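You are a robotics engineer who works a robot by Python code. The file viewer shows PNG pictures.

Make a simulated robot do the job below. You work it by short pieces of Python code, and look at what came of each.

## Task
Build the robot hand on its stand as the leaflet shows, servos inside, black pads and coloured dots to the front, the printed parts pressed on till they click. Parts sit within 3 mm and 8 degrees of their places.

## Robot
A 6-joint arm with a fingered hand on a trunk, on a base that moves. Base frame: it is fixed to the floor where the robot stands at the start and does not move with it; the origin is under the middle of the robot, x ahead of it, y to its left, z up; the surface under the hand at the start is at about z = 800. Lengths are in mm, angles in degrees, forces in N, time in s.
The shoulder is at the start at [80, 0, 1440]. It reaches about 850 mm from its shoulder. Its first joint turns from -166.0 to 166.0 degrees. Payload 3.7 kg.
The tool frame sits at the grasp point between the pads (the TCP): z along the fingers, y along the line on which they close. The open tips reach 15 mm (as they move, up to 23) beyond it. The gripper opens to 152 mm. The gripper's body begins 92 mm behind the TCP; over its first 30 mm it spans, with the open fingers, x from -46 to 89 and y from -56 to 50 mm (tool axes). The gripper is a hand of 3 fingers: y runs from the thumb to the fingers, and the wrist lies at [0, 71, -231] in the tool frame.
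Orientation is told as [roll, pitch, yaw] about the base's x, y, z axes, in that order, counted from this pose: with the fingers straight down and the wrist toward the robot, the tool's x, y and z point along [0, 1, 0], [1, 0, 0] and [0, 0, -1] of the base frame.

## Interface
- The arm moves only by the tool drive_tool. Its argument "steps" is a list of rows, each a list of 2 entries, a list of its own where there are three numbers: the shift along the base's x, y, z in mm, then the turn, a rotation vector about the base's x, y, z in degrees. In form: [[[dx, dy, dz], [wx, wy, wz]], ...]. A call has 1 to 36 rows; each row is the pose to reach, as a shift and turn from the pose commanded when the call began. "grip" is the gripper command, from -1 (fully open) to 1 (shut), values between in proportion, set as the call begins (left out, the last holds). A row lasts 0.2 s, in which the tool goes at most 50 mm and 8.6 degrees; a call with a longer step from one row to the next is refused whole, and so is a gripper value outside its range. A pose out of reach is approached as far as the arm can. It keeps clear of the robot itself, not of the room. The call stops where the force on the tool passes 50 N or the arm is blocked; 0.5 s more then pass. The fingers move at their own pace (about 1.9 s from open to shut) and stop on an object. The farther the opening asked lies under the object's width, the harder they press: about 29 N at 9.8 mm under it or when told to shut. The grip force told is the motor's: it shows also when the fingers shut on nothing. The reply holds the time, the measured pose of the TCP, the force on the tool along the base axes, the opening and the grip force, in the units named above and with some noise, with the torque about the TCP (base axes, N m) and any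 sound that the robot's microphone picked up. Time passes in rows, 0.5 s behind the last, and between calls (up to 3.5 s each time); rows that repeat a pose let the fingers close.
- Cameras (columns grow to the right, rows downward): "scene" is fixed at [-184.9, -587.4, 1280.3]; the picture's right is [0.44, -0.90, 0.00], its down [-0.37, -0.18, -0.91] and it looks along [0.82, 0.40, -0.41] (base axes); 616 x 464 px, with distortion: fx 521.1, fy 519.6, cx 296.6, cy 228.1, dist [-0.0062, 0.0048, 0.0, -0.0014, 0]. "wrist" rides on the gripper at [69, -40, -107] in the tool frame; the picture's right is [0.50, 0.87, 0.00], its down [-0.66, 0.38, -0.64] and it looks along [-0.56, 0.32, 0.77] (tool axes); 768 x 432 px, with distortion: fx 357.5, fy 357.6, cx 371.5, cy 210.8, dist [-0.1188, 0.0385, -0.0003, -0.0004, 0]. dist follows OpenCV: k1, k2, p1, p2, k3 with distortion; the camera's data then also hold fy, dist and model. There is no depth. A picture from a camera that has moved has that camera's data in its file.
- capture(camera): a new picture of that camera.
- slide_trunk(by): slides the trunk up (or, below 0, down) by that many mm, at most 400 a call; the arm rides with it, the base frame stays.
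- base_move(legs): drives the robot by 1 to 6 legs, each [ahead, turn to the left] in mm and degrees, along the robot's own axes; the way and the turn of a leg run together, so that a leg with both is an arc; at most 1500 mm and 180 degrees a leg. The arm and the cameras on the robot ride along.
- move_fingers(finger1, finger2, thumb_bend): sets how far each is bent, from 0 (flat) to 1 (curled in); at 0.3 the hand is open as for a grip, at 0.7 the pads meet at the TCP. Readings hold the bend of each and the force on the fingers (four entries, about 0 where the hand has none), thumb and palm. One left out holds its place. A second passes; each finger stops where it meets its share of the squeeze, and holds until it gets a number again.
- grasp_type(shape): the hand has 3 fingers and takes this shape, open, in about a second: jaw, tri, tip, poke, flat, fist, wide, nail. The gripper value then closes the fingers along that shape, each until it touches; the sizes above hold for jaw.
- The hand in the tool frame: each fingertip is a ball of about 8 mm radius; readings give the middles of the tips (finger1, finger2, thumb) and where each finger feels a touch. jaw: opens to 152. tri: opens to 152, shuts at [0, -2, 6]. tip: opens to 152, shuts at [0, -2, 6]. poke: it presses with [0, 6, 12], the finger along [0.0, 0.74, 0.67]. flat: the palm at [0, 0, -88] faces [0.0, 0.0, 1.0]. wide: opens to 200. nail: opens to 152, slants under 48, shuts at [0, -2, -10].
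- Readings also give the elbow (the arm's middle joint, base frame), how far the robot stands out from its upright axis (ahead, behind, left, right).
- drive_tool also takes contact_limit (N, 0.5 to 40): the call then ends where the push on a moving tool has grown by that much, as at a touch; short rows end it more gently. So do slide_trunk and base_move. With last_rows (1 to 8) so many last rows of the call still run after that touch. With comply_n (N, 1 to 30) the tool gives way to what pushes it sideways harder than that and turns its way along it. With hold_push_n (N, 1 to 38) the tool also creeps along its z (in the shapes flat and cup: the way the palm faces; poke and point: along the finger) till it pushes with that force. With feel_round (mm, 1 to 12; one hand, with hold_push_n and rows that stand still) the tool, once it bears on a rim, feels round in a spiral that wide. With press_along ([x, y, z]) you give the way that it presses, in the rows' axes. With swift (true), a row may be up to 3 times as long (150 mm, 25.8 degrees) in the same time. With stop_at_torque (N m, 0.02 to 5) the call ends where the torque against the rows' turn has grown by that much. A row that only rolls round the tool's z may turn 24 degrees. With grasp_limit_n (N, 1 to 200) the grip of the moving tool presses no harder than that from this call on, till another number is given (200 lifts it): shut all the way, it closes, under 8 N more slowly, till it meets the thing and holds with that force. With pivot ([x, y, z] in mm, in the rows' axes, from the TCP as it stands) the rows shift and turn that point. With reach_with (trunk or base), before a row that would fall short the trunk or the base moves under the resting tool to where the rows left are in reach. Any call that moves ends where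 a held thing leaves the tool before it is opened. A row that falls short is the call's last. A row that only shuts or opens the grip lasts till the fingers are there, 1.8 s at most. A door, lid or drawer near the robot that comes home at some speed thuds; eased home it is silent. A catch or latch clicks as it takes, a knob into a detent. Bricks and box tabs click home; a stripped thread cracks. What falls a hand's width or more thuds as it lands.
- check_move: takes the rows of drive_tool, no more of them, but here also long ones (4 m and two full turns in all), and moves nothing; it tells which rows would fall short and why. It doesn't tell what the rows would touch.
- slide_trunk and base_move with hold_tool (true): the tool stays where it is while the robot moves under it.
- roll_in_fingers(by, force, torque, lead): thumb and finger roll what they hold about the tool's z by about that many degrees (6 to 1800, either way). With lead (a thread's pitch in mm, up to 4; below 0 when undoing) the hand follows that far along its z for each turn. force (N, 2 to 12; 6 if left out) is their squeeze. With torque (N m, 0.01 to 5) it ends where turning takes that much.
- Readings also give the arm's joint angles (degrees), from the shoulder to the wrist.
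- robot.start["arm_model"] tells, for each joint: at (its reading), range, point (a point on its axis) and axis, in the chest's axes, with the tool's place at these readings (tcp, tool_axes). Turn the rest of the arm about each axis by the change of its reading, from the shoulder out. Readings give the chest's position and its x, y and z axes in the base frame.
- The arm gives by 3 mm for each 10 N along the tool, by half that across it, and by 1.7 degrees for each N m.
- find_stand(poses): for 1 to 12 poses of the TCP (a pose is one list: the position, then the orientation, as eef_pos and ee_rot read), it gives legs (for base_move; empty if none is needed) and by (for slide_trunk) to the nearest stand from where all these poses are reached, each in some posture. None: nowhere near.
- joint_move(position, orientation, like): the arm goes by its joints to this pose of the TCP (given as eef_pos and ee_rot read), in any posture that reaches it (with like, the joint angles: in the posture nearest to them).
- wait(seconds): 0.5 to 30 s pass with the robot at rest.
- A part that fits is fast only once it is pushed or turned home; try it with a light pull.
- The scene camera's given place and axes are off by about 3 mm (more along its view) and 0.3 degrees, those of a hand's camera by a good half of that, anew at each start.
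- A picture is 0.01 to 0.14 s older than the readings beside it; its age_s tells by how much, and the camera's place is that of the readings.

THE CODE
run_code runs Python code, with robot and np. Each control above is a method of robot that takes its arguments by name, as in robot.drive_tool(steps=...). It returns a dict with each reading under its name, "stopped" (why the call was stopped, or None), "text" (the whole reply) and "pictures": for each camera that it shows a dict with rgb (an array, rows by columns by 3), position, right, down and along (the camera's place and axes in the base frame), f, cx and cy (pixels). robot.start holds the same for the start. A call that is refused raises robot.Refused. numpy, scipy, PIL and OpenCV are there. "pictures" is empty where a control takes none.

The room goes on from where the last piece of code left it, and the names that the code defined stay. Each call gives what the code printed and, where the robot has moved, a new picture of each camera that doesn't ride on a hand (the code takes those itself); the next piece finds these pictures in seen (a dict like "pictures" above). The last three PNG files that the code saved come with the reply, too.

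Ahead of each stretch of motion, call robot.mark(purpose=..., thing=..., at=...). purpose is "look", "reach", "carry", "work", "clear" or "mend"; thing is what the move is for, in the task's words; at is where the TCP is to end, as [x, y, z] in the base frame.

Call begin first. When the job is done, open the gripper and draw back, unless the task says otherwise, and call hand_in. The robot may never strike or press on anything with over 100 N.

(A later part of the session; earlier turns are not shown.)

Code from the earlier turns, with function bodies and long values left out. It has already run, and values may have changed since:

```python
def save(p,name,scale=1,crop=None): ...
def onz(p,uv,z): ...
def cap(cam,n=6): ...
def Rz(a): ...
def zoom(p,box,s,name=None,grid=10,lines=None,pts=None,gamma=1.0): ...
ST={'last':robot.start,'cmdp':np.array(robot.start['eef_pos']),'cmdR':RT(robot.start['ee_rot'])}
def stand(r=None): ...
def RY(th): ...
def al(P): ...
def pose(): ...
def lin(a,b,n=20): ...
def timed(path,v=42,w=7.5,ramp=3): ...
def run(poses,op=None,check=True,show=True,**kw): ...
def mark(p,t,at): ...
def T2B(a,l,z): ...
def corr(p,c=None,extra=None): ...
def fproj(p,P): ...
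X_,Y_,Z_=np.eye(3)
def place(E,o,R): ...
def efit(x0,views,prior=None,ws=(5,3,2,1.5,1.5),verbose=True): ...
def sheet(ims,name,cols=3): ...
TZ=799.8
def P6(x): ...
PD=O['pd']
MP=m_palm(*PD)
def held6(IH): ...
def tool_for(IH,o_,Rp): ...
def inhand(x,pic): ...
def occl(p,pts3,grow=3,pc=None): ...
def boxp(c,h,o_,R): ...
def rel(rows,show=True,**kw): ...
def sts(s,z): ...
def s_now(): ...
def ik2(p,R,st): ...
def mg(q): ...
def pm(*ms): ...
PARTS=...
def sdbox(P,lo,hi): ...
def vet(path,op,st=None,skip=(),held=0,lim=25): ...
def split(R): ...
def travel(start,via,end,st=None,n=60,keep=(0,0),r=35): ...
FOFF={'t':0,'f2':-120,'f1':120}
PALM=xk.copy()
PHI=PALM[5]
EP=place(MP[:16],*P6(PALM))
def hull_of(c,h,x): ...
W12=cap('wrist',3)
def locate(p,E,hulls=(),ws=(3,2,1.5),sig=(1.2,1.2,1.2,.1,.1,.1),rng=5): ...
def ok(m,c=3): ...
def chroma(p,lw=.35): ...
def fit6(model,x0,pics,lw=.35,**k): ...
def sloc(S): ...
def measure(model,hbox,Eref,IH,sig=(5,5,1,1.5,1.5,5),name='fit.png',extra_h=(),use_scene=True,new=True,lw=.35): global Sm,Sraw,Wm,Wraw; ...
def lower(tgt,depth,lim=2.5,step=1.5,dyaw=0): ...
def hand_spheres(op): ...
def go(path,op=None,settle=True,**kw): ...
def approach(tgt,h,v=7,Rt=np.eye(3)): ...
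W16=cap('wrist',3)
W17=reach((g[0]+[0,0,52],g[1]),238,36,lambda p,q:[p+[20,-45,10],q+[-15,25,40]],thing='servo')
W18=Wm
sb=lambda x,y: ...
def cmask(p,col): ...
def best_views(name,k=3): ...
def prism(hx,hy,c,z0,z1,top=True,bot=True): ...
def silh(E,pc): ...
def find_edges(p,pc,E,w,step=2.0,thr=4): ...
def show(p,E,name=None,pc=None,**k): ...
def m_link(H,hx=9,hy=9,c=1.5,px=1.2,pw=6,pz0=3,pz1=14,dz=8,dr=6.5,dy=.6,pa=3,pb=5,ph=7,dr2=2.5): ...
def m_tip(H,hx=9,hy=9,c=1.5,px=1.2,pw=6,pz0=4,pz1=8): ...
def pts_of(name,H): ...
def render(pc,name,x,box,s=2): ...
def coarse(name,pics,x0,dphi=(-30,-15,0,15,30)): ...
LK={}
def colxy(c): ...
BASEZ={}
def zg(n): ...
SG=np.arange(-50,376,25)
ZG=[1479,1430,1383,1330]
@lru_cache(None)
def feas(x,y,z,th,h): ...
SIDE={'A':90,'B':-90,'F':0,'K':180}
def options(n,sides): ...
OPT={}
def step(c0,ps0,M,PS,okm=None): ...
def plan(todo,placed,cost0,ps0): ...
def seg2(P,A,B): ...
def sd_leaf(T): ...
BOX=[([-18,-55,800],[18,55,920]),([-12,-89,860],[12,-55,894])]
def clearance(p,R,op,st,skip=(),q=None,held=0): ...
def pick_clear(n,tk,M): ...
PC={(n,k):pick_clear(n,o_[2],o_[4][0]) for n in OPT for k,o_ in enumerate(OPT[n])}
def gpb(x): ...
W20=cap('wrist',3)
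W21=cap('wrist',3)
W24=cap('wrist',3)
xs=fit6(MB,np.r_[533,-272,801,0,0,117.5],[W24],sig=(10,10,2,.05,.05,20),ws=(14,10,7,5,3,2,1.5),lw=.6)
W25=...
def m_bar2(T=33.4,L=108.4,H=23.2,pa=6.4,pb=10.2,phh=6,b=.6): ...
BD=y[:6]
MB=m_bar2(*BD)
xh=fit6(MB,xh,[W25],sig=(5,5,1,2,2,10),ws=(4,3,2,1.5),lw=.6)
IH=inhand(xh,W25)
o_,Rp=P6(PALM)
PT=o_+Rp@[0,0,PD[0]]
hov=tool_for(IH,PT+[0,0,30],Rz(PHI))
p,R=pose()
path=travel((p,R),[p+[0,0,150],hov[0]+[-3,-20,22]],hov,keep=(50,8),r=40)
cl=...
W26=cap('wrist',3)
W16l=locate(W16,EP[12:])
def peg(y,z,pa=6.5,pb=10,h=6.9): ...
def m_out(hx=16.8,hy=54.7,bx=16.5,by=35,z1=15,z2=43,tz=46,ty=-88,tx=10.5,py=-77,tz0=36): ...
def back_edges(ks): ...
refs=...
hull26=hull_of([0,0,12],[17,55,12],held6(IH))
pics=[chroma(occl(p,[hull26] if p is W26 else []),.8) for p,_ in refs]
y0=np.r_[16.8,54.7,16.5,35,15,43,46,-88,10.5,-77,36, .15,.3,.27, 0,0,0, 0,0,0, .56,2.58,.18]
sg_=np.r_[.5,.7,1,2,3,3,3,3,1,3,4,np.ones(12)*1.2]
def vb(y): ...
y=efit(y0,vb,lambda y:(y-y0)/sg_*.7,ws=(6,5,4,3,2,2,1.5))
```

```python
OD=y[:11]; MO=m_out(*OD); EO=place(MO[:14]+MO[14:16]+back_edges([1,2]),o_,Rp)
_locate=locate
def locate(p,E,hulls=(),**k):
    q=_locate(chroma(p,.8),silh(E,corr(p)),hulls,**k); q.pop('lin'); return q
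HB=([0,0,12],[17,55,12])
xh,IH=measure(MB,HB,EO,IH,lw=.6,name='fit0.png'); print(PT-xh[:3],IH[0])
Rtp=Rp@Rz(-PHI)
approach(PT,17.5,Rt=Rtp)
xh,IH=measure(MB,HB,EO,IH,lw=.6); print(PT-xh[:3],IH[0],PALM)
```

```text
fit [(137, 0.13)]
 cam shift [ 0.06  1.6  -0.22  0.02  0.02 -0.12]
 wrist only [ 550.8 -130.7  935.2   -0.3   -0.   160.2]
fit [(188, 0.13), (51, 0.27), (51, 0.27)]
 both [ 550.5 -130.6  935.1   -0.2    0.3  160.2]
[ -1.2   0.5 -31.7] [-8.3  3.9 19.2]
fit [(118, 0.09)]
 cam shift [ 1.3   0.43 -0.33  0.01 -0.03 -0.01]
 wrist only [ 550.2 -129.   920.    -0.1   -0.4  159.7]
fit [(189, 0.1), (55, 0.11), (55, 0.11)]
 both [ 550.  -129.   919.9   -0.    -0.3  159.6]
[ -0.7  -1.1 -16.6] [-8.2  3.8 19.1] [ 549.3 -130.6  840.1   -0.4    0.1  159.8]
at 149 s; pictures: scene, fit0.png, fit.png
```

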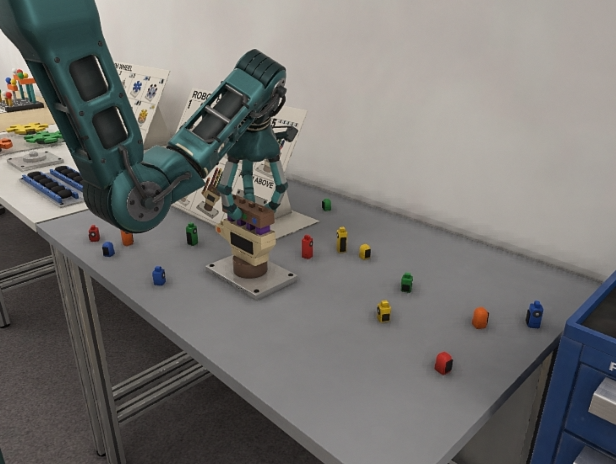

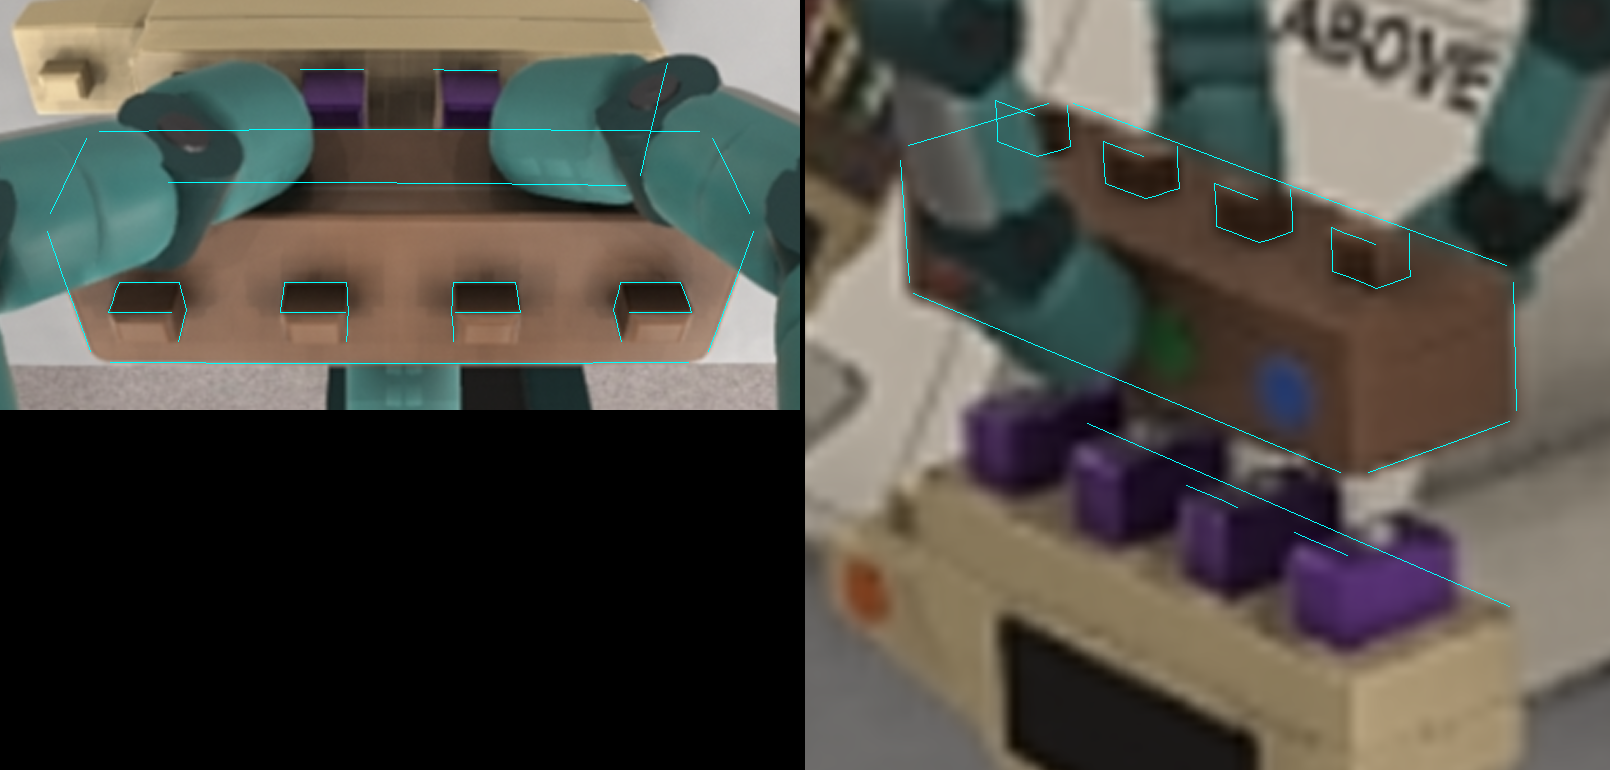

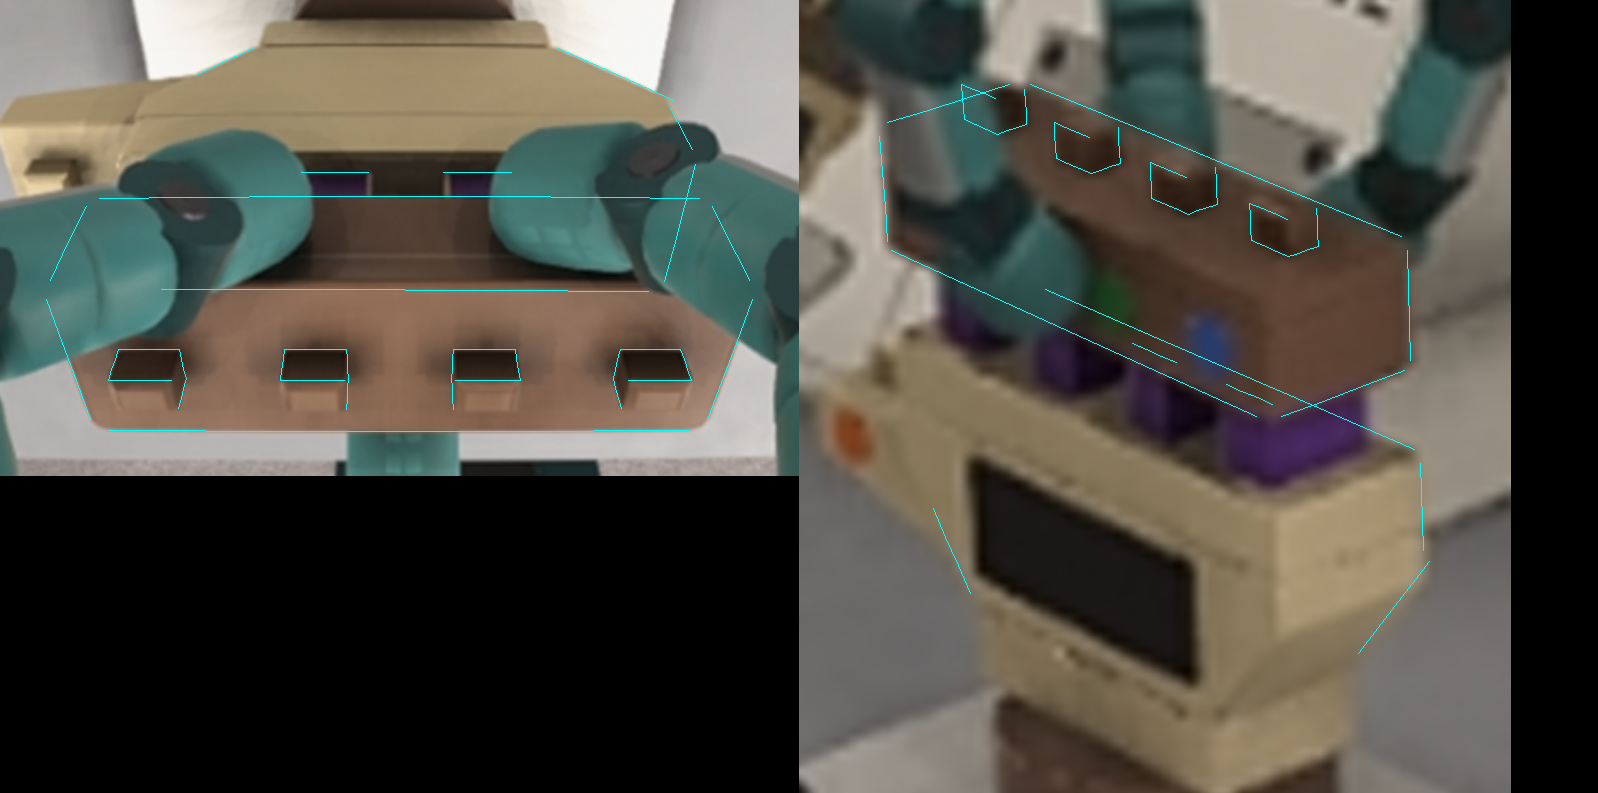

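```python
mark('work','knuckle bar',pose()[0]+[0,0,-17])
got,r=lower(PT,3,lim=4,dyaw=.1)
xh,IH=measure(MB,HB,EO,IH,lw=.6); print(PT-xh[:3],IH[0])
```

```text
t 152.0 pos [558.4, -135.8, 921.9] rot [-2.4, -1.1, -140.0] F [1.0, -1.0, -1.4] T [0.01, -0.03, 0.03] w 43.4 gf 9.9 ff [7.9, 10.2, 0.0, 0.0, 4.8, 0.0] stop stopped in row 14: the force on the tool changed by as much as was asked; the commanded pose now lies on the row's line, as far along as the tool got
   >> ['touch: [[16.6, 15.2, 4.4], [-24.2, 13.7, 5.8], [-5.4, -22.8, 4.5]]', "joints allow a turn about the tool's z of: [40.0, -30.0]", 'heard: snap', "stopped in row 14: the force on the tool changed by as much as was asked; the commanded pose now lies on the row's line, as far along as the tool got"]
below rim by -0.4
fit [(89, 0.08)]
 cam shift [ 0.83  0.82  0.61 -0.   -0.01 -0.26]
 wrist only [ 549.5 -130.7  904.8   -0.1   -0.5  159.4]
fit [(188, 0.12), (52, 0.26), (52, 0.26)]
 both [ 549.2 -130.7  904.6    0.    -0.3  159.4]
[ 0.1  0.5 -1.3] [-8.2  3.9 19.2]
at 152 s; pictures: scene, fit.png
```

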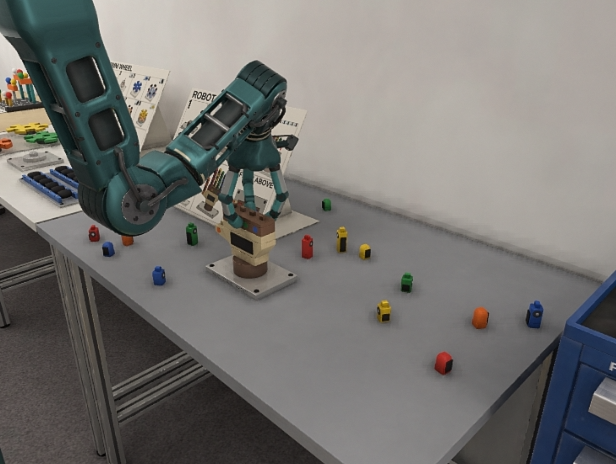

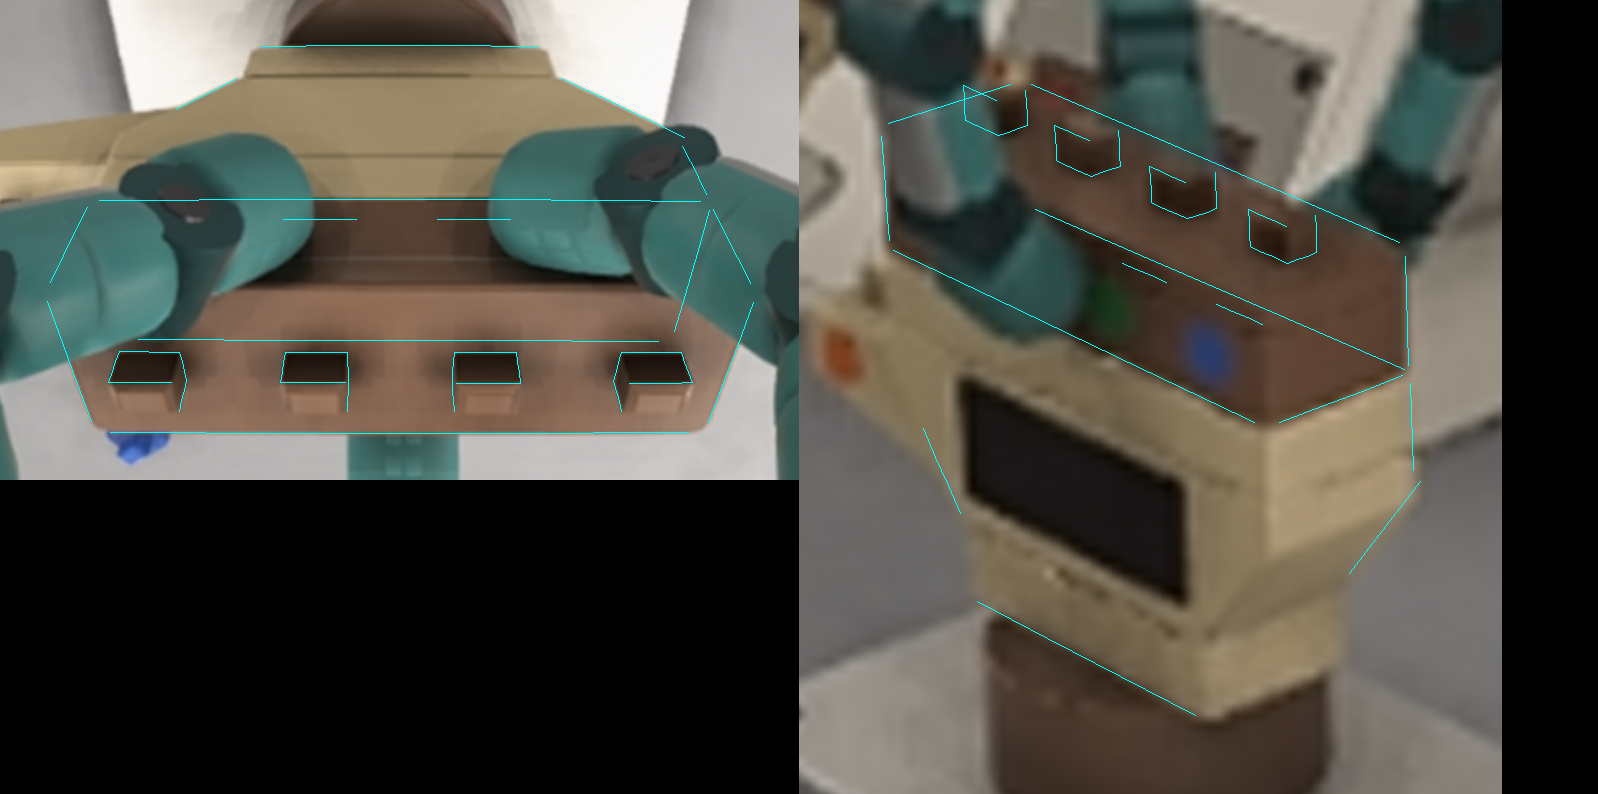

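```python
def press_pull(dn=4,up=2.5):
    z0=ST['last']['eef_pos'][2]
    r=rel([[0,0,-dn/2],[0,0,-dn],[0,0,-dn],[0,0,0],[0,0,up],[0,0,up],[0,0,up]])
    f=r['mean force'][2]; print('pull force',f,'rose',round(r['eef_pos'][2]-z0,1)); return f,r
f,r=press_pull()
xh,IH=measure(MB,HB,EO,IH,lw=.6); print(PT-xh[:3],IH[0])
if f<-2.5:
    p,R=pose(); mark('clear','knuckle bar',p+[0,0,40]); a=(p-[0,0,2],R)
    run([a]*3+timed(lin(a,(p+[0,0,42],R)),v=20)+[(p+[0,0,42],R)],op=66,check=False)
    W27=cap('wrist',3); S12=cap('scene',10); save(W27,'w.png',2)
```

```text
t 153.4 pos [558.5, -135.7, 922.4] rot [-2.5, -1.3, -140.1] F [2.1, -2.2, -5.9] T [-0.01, -0.06, 0.03] w 43.3 gf 10.2 ff [7.4, 9.4, 0.1, 0.0, 5.0, 0.0] stop None
   >> ['mean force: [2.11, -3.07, -5.26]', 'touch: [[15.4, 14.8, 6.1], [-23.9, 13.8, 6.5], [-4.8, -22.9, 4.5]]', "joints allow a turn about the tool's z of: [40.0, -30.0]"]
pull force -5.26 rose 0.5
fit [(89, 0.09)]
 cam shift [-0.4   0.68 -0.56 -0.02 -0.02 -0.21]
 wrist only [ 549.5 -130.7  904.8   -0.2   -0.4  159.4]
fit [(183, 0.14), (55, 0.28), (55, 0.28)]
 both [ 549.3 -130.6  904.6   -0.1   -0.3  159.4]
[ 0.1  0.5 -1.3] [-8.1  4.  19.7]
t 155.5 pos [556.8, -135.2, 967.6] rot [-2.6, -1.3, -140.2] F [-0.4, 0.6, -0.2] T [-0.03, -0.01, -0.01] w 65.9 gf 0.0 ff [0.1, 0.1, 0.1, 0.0, 0.0, 0.0] stop None
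   >> ["joints allow a turn about the tool's z of: [40.0, -10.0]"]
at 156 s; pictures: scene, fit.png, w.png
```

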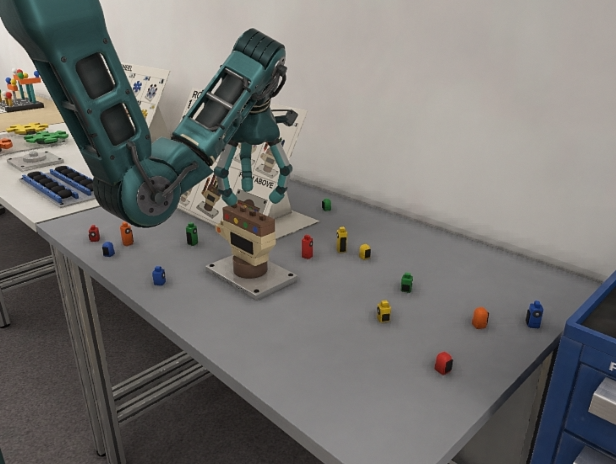

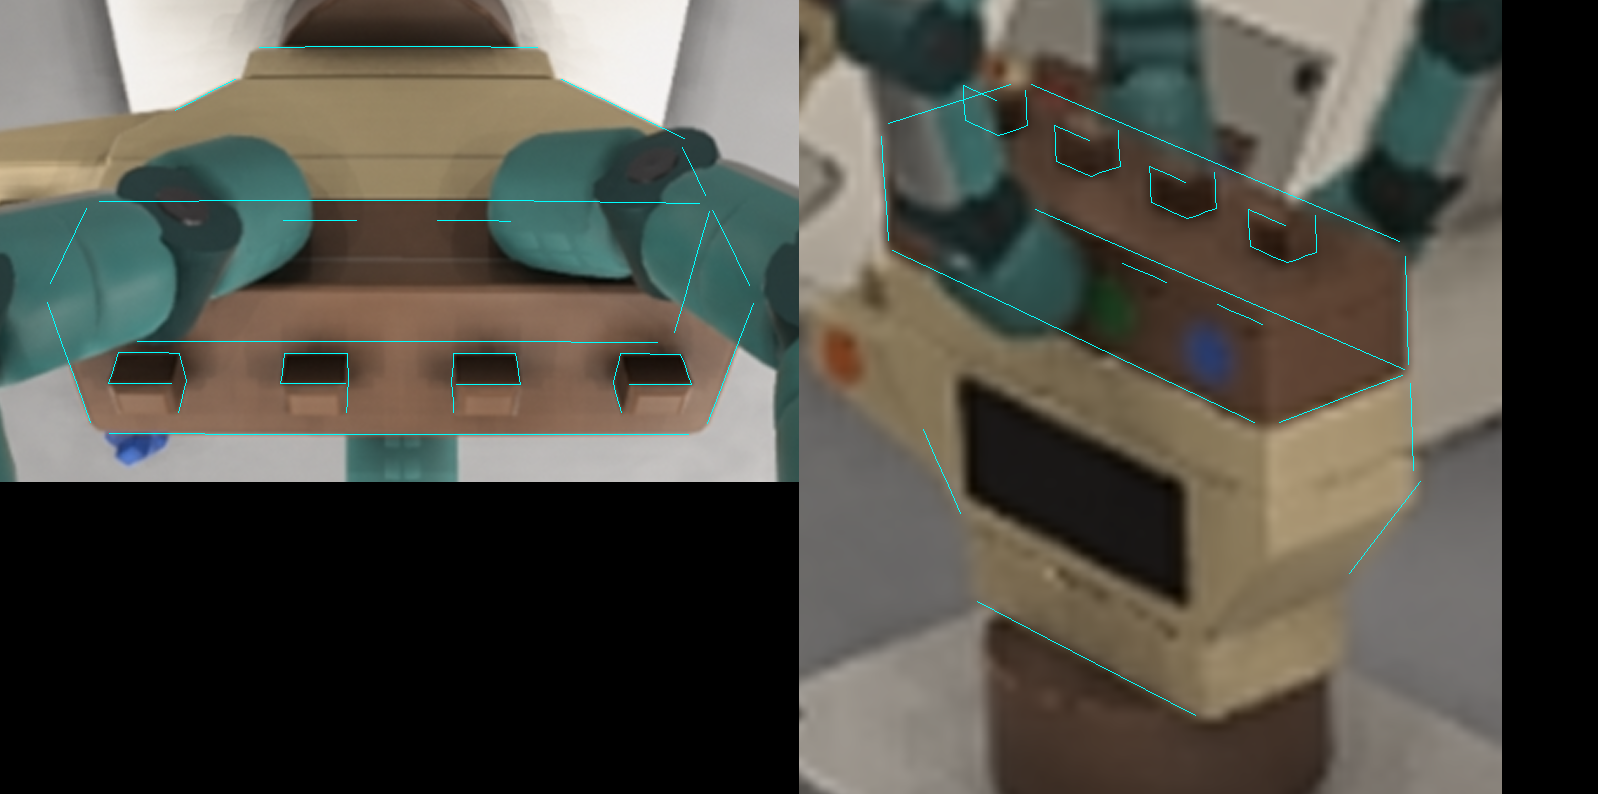

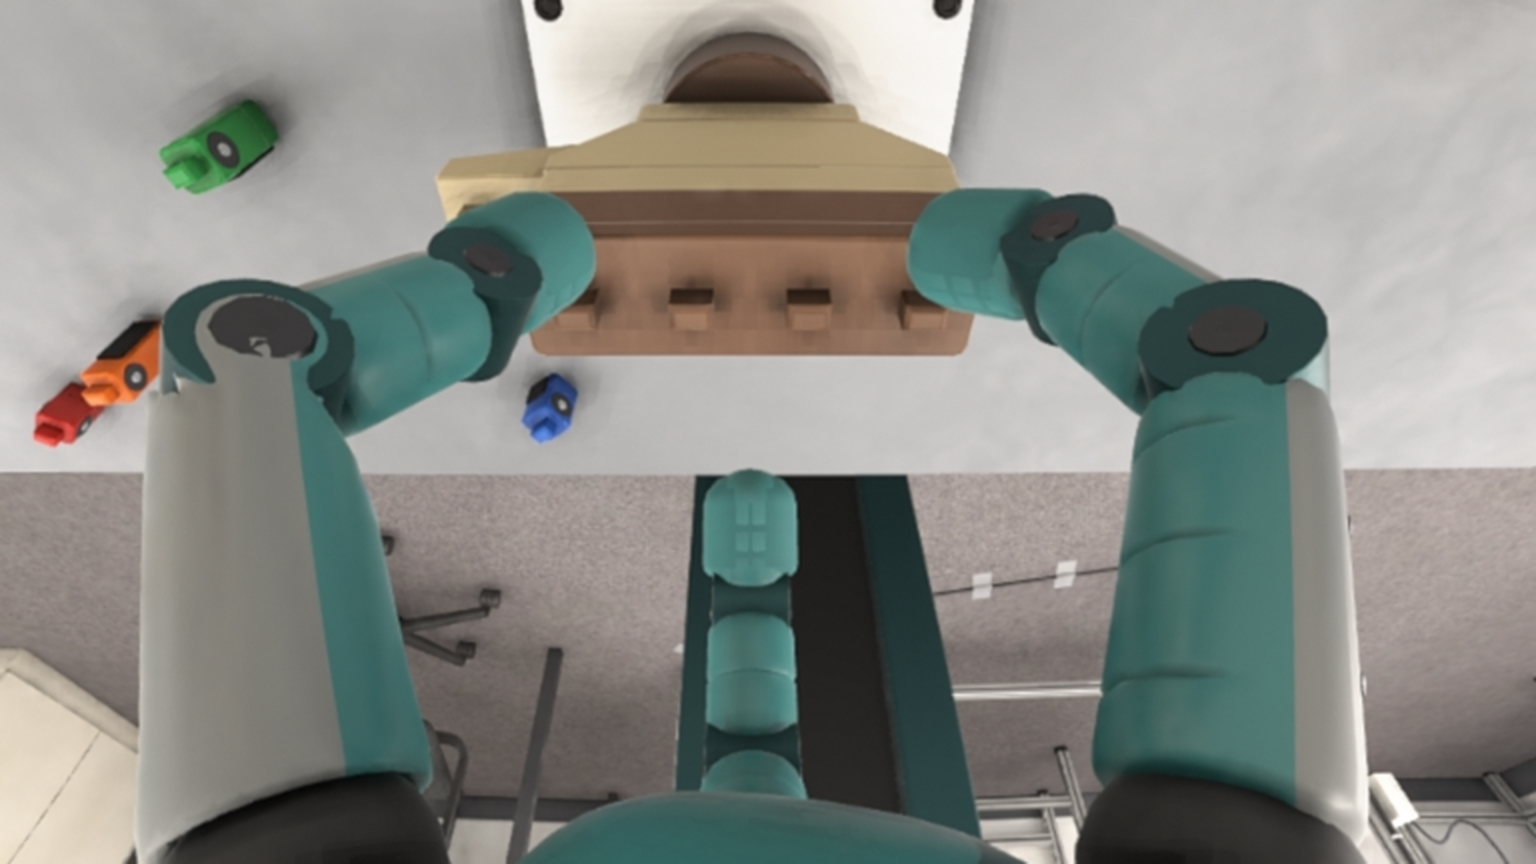

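```python
W27l=locate(W27,EO); xb_=fit6(MB,xh,[W27l,sloc(S12)],sig=(2,2,1,.3,.3,1),ws=(3,2,1.5),lw=.6); print(xb_)
BARP=np.r_[(xh[:3]+xb_[:3])/2,0,0,159.7]; PHI=PHI_T=159.7; EB=place(MB,*P6(BARP)); BT=BARP[2]+BD[2]; print(BARP,BT)
BOX[0]=([-18,-55,800],[18,55,BT]); 
for k in range(4): BOX.append(([-3.5,(k-1.5)*27-5,BT],[3.5,(k-1.5)*27+5,BT+8.5]))
SS=SG[:17]; ZS=ZG
for n,sd,f in(('blue_prox','B','t'),('blue_prox','F','f2'),('green_prox','B','t'),('green_prox','B','f2'),('yel_prox','B','f2'),('red_prox','B','t'),('or_prox','B','f2')):
    k=[i for i,o2 in enumerate(OPT[n]) if o2[:2]==(sd,f)][0]; o2=OPT[n][k]; print(n,sd,f,round(o2[2]),o2[3],'clear',PC[n,k].max().round()); pm(o2[4][0][:,:17],o2[5][0][:,:17])
```

```text
fit [(95, 0.12)]
 cam shift [-0.37  0.59 -1.06  0.04  0.06 -0.12]
fit [(122, 0.11), (67, 0.12)]
[ 549.4 -130.4  904.     0.    -0.1  159.7]
[ 549.3 -130.5  904.3    0.     0.   159.7] 927.8634641511828
blue_prox B t 14 70 clear 34.0
     -50 -25   0  25  50  75 100 125 150 175 200 225 250 275 300 325 350 | -50 -25   0  25  50  75 100 125 150 175 200 225 250 275 300 325 350
1479   .   .   .   .   .   .   .   .   .   .   .   .   .   .   .   .   . |  14  11   8   6   4   3   2   1   0   .   .   .   .   .   .   .   .
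1430   .   .   .   .   .   .   .   .   .   .   .   .   .   .   .   4  17 |   6   4   1   .   .   .   .   .   .   .   .   .   .   .   .   .   .
1383   .   .   .   .   .   .   .   .   .   .   .   .   .   5  19  20  16 |   0   .   .   .   .   .   .   .   .   .   .   .   .   .   .   .   .
1330   .   .   .   .   .   .   .   .   .   .   .   .  17  19  15  12   8 |   .   .   .   .   .   .   .   .   .   .   .   .   .   .   .   .   .
blue_prox F f2 -16 40 clear 10.0
     -50 -25   0  25  50  75 100 125 150 175 200 225 250 275 300 325 350 | -50 -25   0  25  50  75 100 125 150 175 200 225 250 275 300 325 350
1479   .   .   .   .   .   .   .   .   .   .   .   .   .   .   .   .  12 |  28  26  24  22  21  20  18  14  10   6   1   .   .   .   .   .   .
1430   .   .   .   .   .   .   .   .   .   .   .   .   .   7  20  29  35 |  21  18  16  14  13  11  10   9   9   8   4   .   .   .   .   .   .
1383   .   .   .   .   .   .   .   .   .   .   .   3  20  30  37  35  32 |  14  11   9   7   5   3   2   0   .   .   .   .   .   .   .   .   .
1330   .   .   .   .   .   .   .   .   .   .  15  27  36  32  29  26  23 |   7   4   1   .   .   .   .   .   .   .   .   .   .   .   .   .   .
green_prox B t 93 70 clear 52.0
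     -50 -25   0  25  50  75 100 125 150 175 200 225 250 275 300 325 350 | -50 -25   0  25  50  75 100 125 150 175 200 225 250 275 300 325 350
1479   .   .   .   .   .  11  24  32  30  27  23  20  17  15  12  10   8 |  15  12  10   8   6   5   4   3   3   2   2   3   .   .   .   .   .
1430   .   .   .  10  25  25  24  24  24  25  23  20  17  15  12  10   8 |   8   5   3   1   .   .   .   .   .   .   .   .   .   .   .   .   .
1383   .   .  18  20  18  17  16  16  16  17  18  19  17  15  12  10   8 |   2   .   .   .   .   .   .   .   .   .   .   .   .   .   .   .   .
1330   3  16  14  12  10   9   8   8   8   8   9  10  11  12  14  12  10 |   .   .   .   .   .   .   .   .   .   .   .   .   .   .   .   .   .
green_prox B f2 -27 -50 clear 52.0
     -50 -25   0  25  50  75 100 125 150 175 200 225 250 275 300 325 350 | -50 -25   0  25  50  75 100 125 150 175 200 225 250 275 300 325 350
1479   .   .   .  13  23  31  32  29  26  24  22  20  19  18  17  16  16 |  31  31  31  28  24  20  16  12   9   5   1   .   .   .   .   .   .
1430   .  16  27  35  37  34  31  28  26  24  22  20  19  17  17  15  12 |  27  27  24  22  20  18  17  15  11   8   4   0   .   .   .   .   .
1383  24  34  37  38  36  34  31  28  26  24  21  19  16  13  10   7   4 |  21  19  16  13  11   9   7   5   4   2   0   .   .   .   .   .   .
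1330  31  31  32  30  27  25  22  20  17  15  12  10   7   5   2   .   . |  13  10   7   4   1   .   .   .   .   .   .   .   .   .   .   .   .
yel_prox B f2 9 -50 clear 10.0
     -50 -25   0  25  50  75 100 125 150 175 200 225 250 275 300 325 350 | -50 -25   0  25  50  75 100 125 150 175 200 225 250 275 300 325 350
1479   .   .   .   .   .   .   .   6  23  30  29  26  21  17  13   9   4 |  34  33  31  29  25  22  18  14  11   7   4   1   .   .   .   .   .
1430   .   .   .   .   .   .  19  28  26  25  24  24  21  17  13   9   4 |  27  25  22  20  18  16  14  12  10   9   7   4   1   .   .   .   .
1383   .   .   .   .   0  23  25  24  23  22  21  20  19  17  13   9   5 |  20  17  14  12   9   7   5   3   1   .   .   .   .   .   .   .   .
1330   .   .   .   5  25  23  21  20  19  18  17  16  16  15  15  11   7 |  12   9   6   3   0   .   .   .   .   .   .   .   .   .   .   .   .
red_prox B t -87 70 clear 31.0
     -50 -25   0  25  50  75 100 125 150 175 200 225 250 275 300 325 350 | -50 -25   0  25  50  75 100 125 150 175 200 225 250 275 300 325 350
1479   .   .   .   .   .   .   .  16  28  29  27  24  20  16  12   9   6 |  19  16  14  12  11  10   9   9   9   9   8   4   0   .   .   .   .
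1430   .   .   .   .   .  12  27  26  23  21  19  17  15  13  11   9   6 |  12   9   7   5   4   3   2   1   1   1   1   2   2   .   .   .   .
1383   .   .   .   .  19  24  21  18  16  13  11   9   7   5   3   2   . |   5   3   1   .   .   .   .   .   .   .   .   .   .   .   .   .   .
1330   .   .   .  23  20  16  13  10   8   5   3   1   .   .   .   .   . |   .   .   .   .   .   .   .   .   .   .   .   .   .   .   .   .   .
or_prox B f2 138 -50 clear 20.0
     -50 -25   0  25  50  75 100 125 150 175 200 225 250 275 300 325 350 | -50 -25   0  25  50  75 100 125 150 175 200 225 250 275 300 325 350
1479   .   .   .   .   .   .   .  12  20  21  22  23  25  27  29  28  27 |  38  39  36  33  29  26  22  19  16  13  10   8   5   4   2   0   .
1430   .   .   .   .   6  11  11  11  11  12  13  15  16  18  20  23  25 |  34  31  28  25  23  21  18  16  14  12   9   7   4   0   .   .   .
1383   .   .   0   5   4   3   3   3   4   5   6   7   9  11  13  15  17 |  26  23  20  17  15  13  10   8   6   3   1   .   .   .   .   .   .
1330   .   1   .   .   .   .   .   .   .   .   .   .   1   3   5   7   9 |  18  15  12   9   6   4   1   .   .   .   .   .   .   .   .   .   .
at 156 s; pictures: none, as the robot has not moved
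```

```python
import inspect
import os
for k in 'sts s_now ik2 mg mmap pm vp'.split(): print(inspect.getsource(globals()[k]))
S=cap('scene',8); W=cap('wrist',3)
zoom(S,(0,0,616,464),2.2,'a.png',grid=50); zoom(W,(0,0,768,432),1.8,'b.png',grid=50)
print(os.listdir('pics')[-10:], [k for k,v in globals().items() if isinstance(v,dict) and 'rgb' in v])
```

```text
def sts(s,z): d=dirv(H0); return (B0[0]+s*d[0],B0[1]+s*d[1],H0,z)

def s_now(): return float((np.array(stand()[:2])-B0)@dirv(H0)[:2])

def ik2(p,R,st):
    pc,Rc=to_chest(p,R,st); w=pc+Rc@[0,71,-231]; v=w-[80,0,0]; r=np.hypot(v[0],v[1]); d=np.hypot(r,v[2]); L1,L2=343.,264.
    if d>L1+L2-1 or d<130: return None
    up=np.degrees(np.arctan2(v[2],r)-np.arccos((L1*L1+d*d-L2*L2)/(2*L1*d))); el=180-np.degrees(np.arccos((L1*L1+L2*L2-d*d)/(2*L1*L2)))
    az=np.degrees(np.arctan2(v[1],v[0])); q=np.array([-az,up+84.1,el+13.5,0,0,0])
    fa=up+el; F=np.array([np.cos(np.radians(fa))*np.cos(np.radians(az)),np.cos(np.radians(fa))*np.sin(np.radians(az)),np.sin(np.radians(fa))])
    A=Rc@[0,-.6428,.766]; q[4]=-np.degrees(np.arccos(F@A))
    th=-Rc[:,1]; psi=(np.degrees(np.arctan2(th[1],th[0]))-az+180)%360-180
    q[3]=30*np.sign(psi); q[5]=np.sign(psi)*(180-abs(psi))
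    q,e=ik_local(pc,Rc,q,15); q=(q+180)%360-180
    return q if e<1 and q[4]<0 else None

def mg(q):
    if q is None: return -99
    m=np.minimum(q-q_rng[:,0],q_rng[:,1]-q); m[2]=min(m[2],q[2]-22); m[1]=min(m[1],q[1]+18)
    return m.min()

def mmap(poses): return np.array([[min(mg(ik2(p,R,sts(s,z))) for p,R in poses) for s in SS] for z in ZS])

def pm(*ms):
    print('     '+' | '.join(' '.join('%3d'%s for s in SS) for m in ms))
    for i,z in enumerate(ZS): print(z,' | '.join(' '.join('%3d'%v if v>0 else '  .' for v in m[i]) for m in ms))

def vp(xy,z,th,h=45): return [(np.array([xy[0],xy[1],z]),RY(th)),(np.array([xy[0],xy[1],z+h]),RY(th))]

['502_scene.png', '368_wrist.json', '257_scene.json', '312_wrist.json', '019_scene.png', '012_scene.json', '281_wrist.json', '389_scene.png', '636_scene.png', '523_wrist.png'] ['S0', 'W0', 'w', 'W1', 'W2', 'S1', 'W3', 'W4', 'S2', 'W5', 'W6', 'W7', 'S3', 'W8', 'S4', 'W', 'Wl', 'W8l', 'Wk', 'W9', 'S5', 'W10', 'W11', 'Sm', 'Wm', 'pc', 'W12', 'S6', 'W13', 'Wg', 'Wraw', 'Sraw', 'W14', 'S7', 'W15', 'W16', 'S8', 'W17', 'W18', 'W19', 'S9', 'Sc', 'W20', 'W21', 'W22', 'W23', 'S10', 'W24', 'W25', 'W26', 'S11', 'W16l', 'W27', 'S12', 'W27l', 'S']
at 156 s; pictures: a.png, b.png
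```

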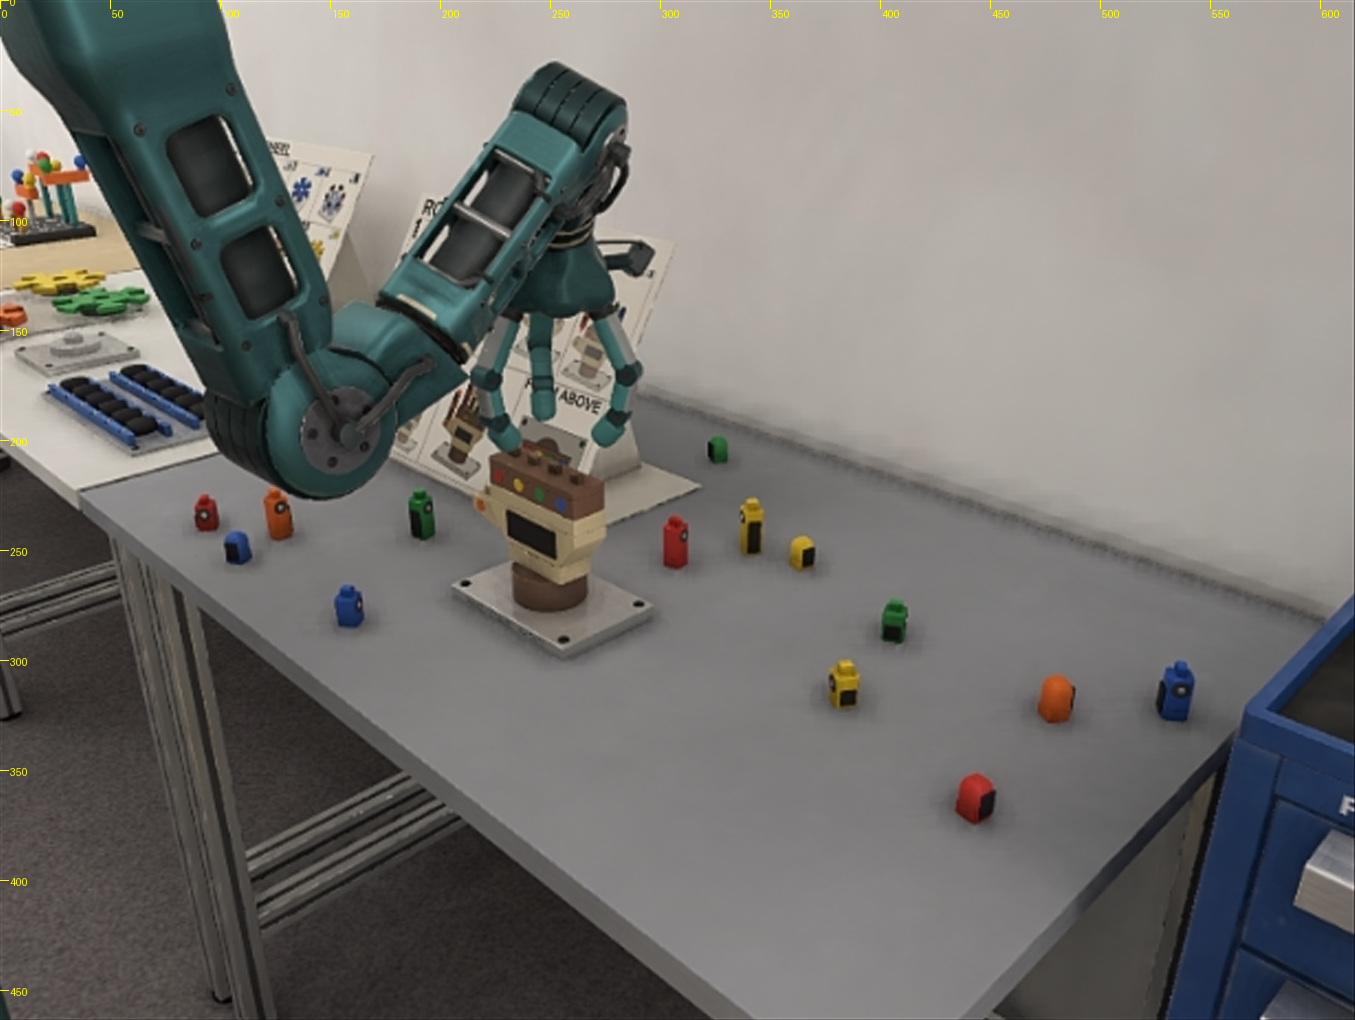

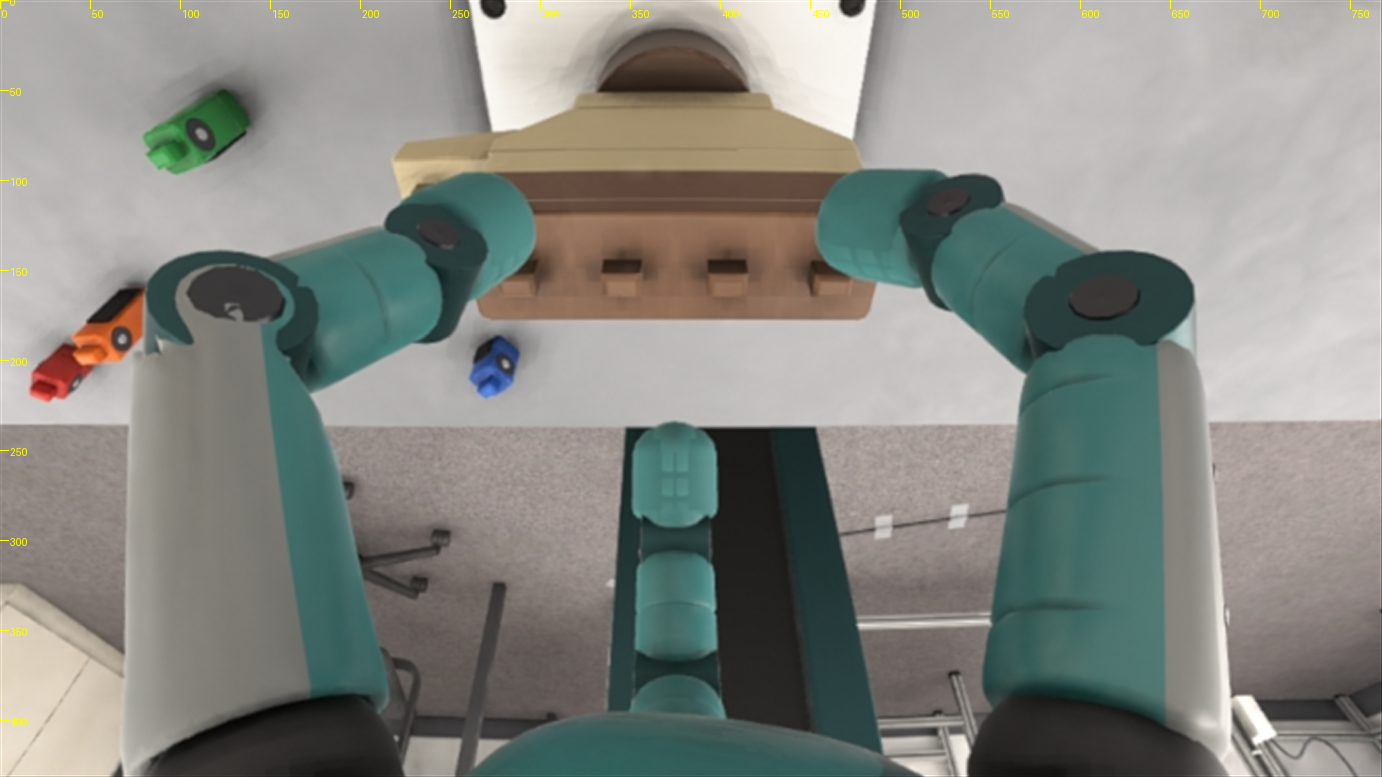

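View /workdir/runs/start0/leaf.png

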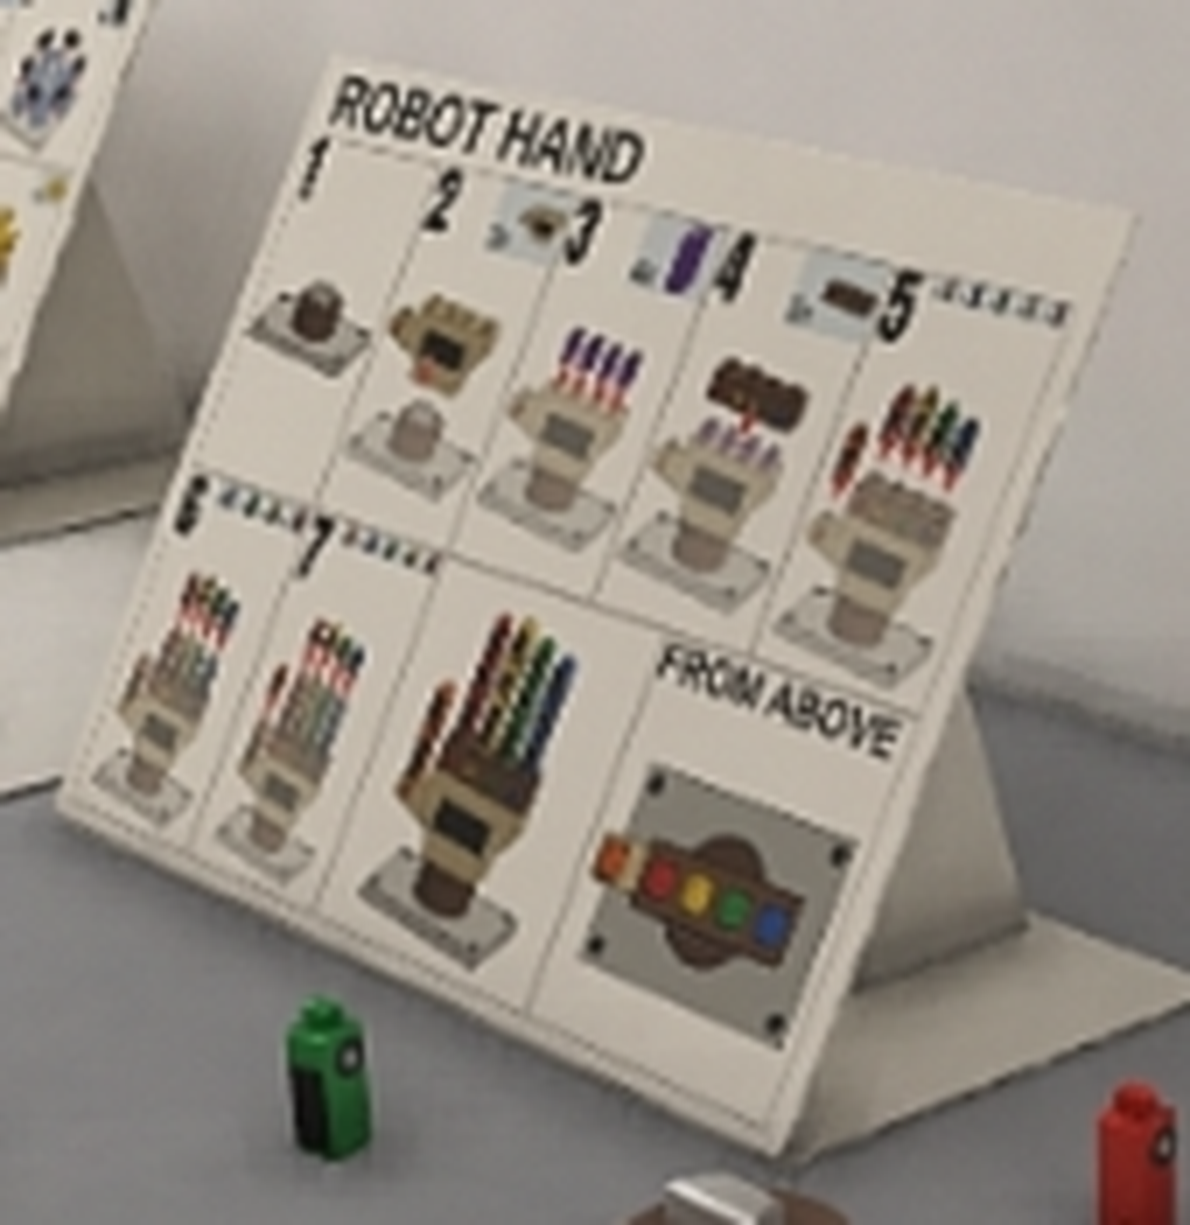

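```python
print(SS,ZS,s_now(),stand())
def look_opts(n,sd,f,ss=range(50,351,25),zs=(1383,1430,1479),op=40):
    tk=LK[n][2]+SIDE[sd]+FOFF[f]; tp=PHI+SIDE[sd]+FOFF[f]
    print(n,sd,f,round(tk),round(tp))
    for z in zs:
        o=[];o2=[]
        for s in ss:
            st=sts(s,z); m=99;c=99;w=''
            for dz in(0,45):
                p=np.r_[LK[n][:2],800+zg(n)+dz]; q=ik2(p,RY(tk),st); m=min(m,mg(q))
                if q is not None:
                    cl=clearance(p,RY(tk),op,st,(n,),q); cl.pop('table'); k=min(cl,key=cl.get)
                    if cl[k]<c: c=cl[k];w=k
            o.append('%3d/%2d%s'%(m,c,w[:1]) if m>0 else '   .   ')
            xy=colxy(n.split('_')[0]); m=min(mg(ik2(np.r_[xy,BASEZ[n]+zg(n)+dz],RY(tp),st)) for dz in(0,35)); o2.append('%3d    '%m if m>0 else '   .   ')
        print(z,'pick ',' '.join(o)); print(z,'place',' '.join(o2))
print('          ',' '.join('%3d    '%s for s in range(50,351,25)))
look_opts('blue_prox','F','f2'); look_opts('blue_prox','B','t'); look_opts('blue_prox','B','f2')
```

```text
[-50 -25   0  25  50  75 100 125 150 175 200 225 250 275 300 325 350] [1479, 1430, 1383, 1330] 107.5284285497471 (147.2, -52.6, np.float64(-23.427290939950865), 1383.4)
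            50      75     100     125     150     175     200     225     250     275     300     325     350    
blue_prox F f2 -16 40
1383 pick     .       .       .       .       .       .       .      2/10c  19/10c  29/10c  36/10c  34/10c  31/10c
1383 place   5       3       1       0        .       .       .       .       .       .       .       .       .   
1430 pick     .       .       .       .       .       .       .       .       .      6/10c  19/10c  28/10c  34/10c
1430 place  12      11      10       9       8       8       4        .       .       .       .       .       .   
1479 pick     .       .       .       .       .       .       .       .       .       .       .       .     11/10c
1479 place  20      19      18      14      10       6       1        .       .       .       .       .       .   
blue_prox B t 14 70
1383 pick     .       .       .       .       .       .       .       .       .      3/33c  19/33c  20/33c  16/33c
1383 place    .       .       .       .       .       .       .       .       .       .       .       .       .   
1430 pick     .       .       .       .       .       .       .       .       .       .       .      3/33c  16/33c
1430 place    .       .       .       .       .       .       .       .       .       .       .       .       .   
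1479 pick     .       .       .       .       .       .       .       .       .       .       .       .       .   
1479 place   4       3       1       0       0        .       .       .       .       .       .       .       .   
blue_prox B f2 -106 -50
1383 pick     .       .       .       .       .       .       .      2/33c  21/33c  32/33c  39/33c  36/33c  33/33c
1383 place  12      10       8       7       6       2        .       .       .       .       .       .       .   
1430 pick     .       .       .       .       .       .       .       .       .     12/33c  25/33c  34/33c  37/33c
1430 place  21      20      17      13      10       6       1        .       .       .       .       .       .   
1479 pick     .       .       .       .       .       .       .       .       .       .       .     10/33c  22/33c
1479 place  23      19      15      11       7       3        .       .       .       .       .       .       .
at 156 s; pictures: none, as the robot has not moved
```

```python
pc=corr(sloc(S))
for uv in [(1230/2.2,742/2.2),(990/2.2,1017/2.2),(1100/2.2,890/2.2)]: print('table edge',al(onz(pc,uv,TZ)))
for uv in [(1247/2.2,708/2.2),(1353/2.2,598/2.2)]: print('cab top',al(onz(pc,uv,967)))
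n='blue_prox'; print(al(np.r_[LK[n][:2],800]))
for th in(-16,-106):
    Sx=hand_spheres(40); P=Sx[:,:3]@RY(th).T+np.r_[LK[n][:2],833]; T=al(P); d=sdbox(T,[535,-1200,0],[1000,-485,970])-Sx[:,3]; k=d.argmin(); print(th,Sx[k],T[k],d[k])
L=[np.linspace(T2B(535,-485,967),T2B(1000,-485,967),5),np.linspace(T2B(535,-485,967),T2B(535,-485,700),5),np.linspace(T2B(535,-485,967),T2B(535,-700,967),5)]
zoom(pc,(440,230,616,464),4.5,'a.png',lines=L)
for k in ['W1','W2','W3','W4','W5','W6','W7','W9','W10','W12','W13','W14','W15','W17','W18','W19','W20','W21','W22']:
    p=globals()[k]; q=corr(p); P=T2B(535,-485,967); v=P-q['position']
    u=fproj(q,P[None])[0]; print(k,np.round(q['position']),np.round(u),round(v@q['along']))
```

```text
table edge [ 772.  -421.8  799.8]
table edge [ 445.2 -427.3  799.8]
table edge [ 571.1 -424.8  799.8]
cab top [ 545.6 -483.2  967. ]
cab top [ 699.1 -484.   967. ]
[ 776.8 -380.9  800. ]
-16 [  75.  -43. -113.   22.] [ 824.5 -453.1  946. ] 9.947175718832398
-106 [  0.  -60.2 -45.   11. ] [ 780.6 -441.   878. ] 33.017978959810364
W1 [ 625. -268. 1182.] [-7510. 20173.] -113
W2 [ 721. -595. 1052.] [-4973.  5260.] -105
W3 [ 719. -604.  959.] [-239.  652.] -175
W4 [ 718. -603.  961.] [-215.  641.] -176
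W5 [ 719. -602. 1046.] [-3499.  3834.] -111
W6 [ 511. -512. 1118.] [-2546272. 12252253.] -17
W7 [ 513. -195. 1018.] [728. 639.] -249
W9 [ 269. -460.  972.] [30335297.  2955122.] -10
W10 [ 270. -464.  932.] [20429.  -274.] -42
W12 [ 526. -203. 1058.] [328. 772.] -250
W13 [ 402. -566.  979.] [902. 906.] -41
W14 [ 542. -173. 1047.] [288. 776.] -264
W15 [ 753. -475.  967.] [255. 471.] -336
W17 [ 855. -341.  986.] [713. 572.] 329
W18 [ 586. -223. 1060.] [-1478562.   715623.] -47
W19 [ 587. -230. 1071.] [-983012.  490717.] -50
W20 [ 548. -378.  969.] [-151.  552.] -164
W21 [ 550. -373.  919.] [-31. 415.] -199
W22 [ 550. -373.  919.] [-30. 415.] -199
at 156 s; pictures: a.png
```

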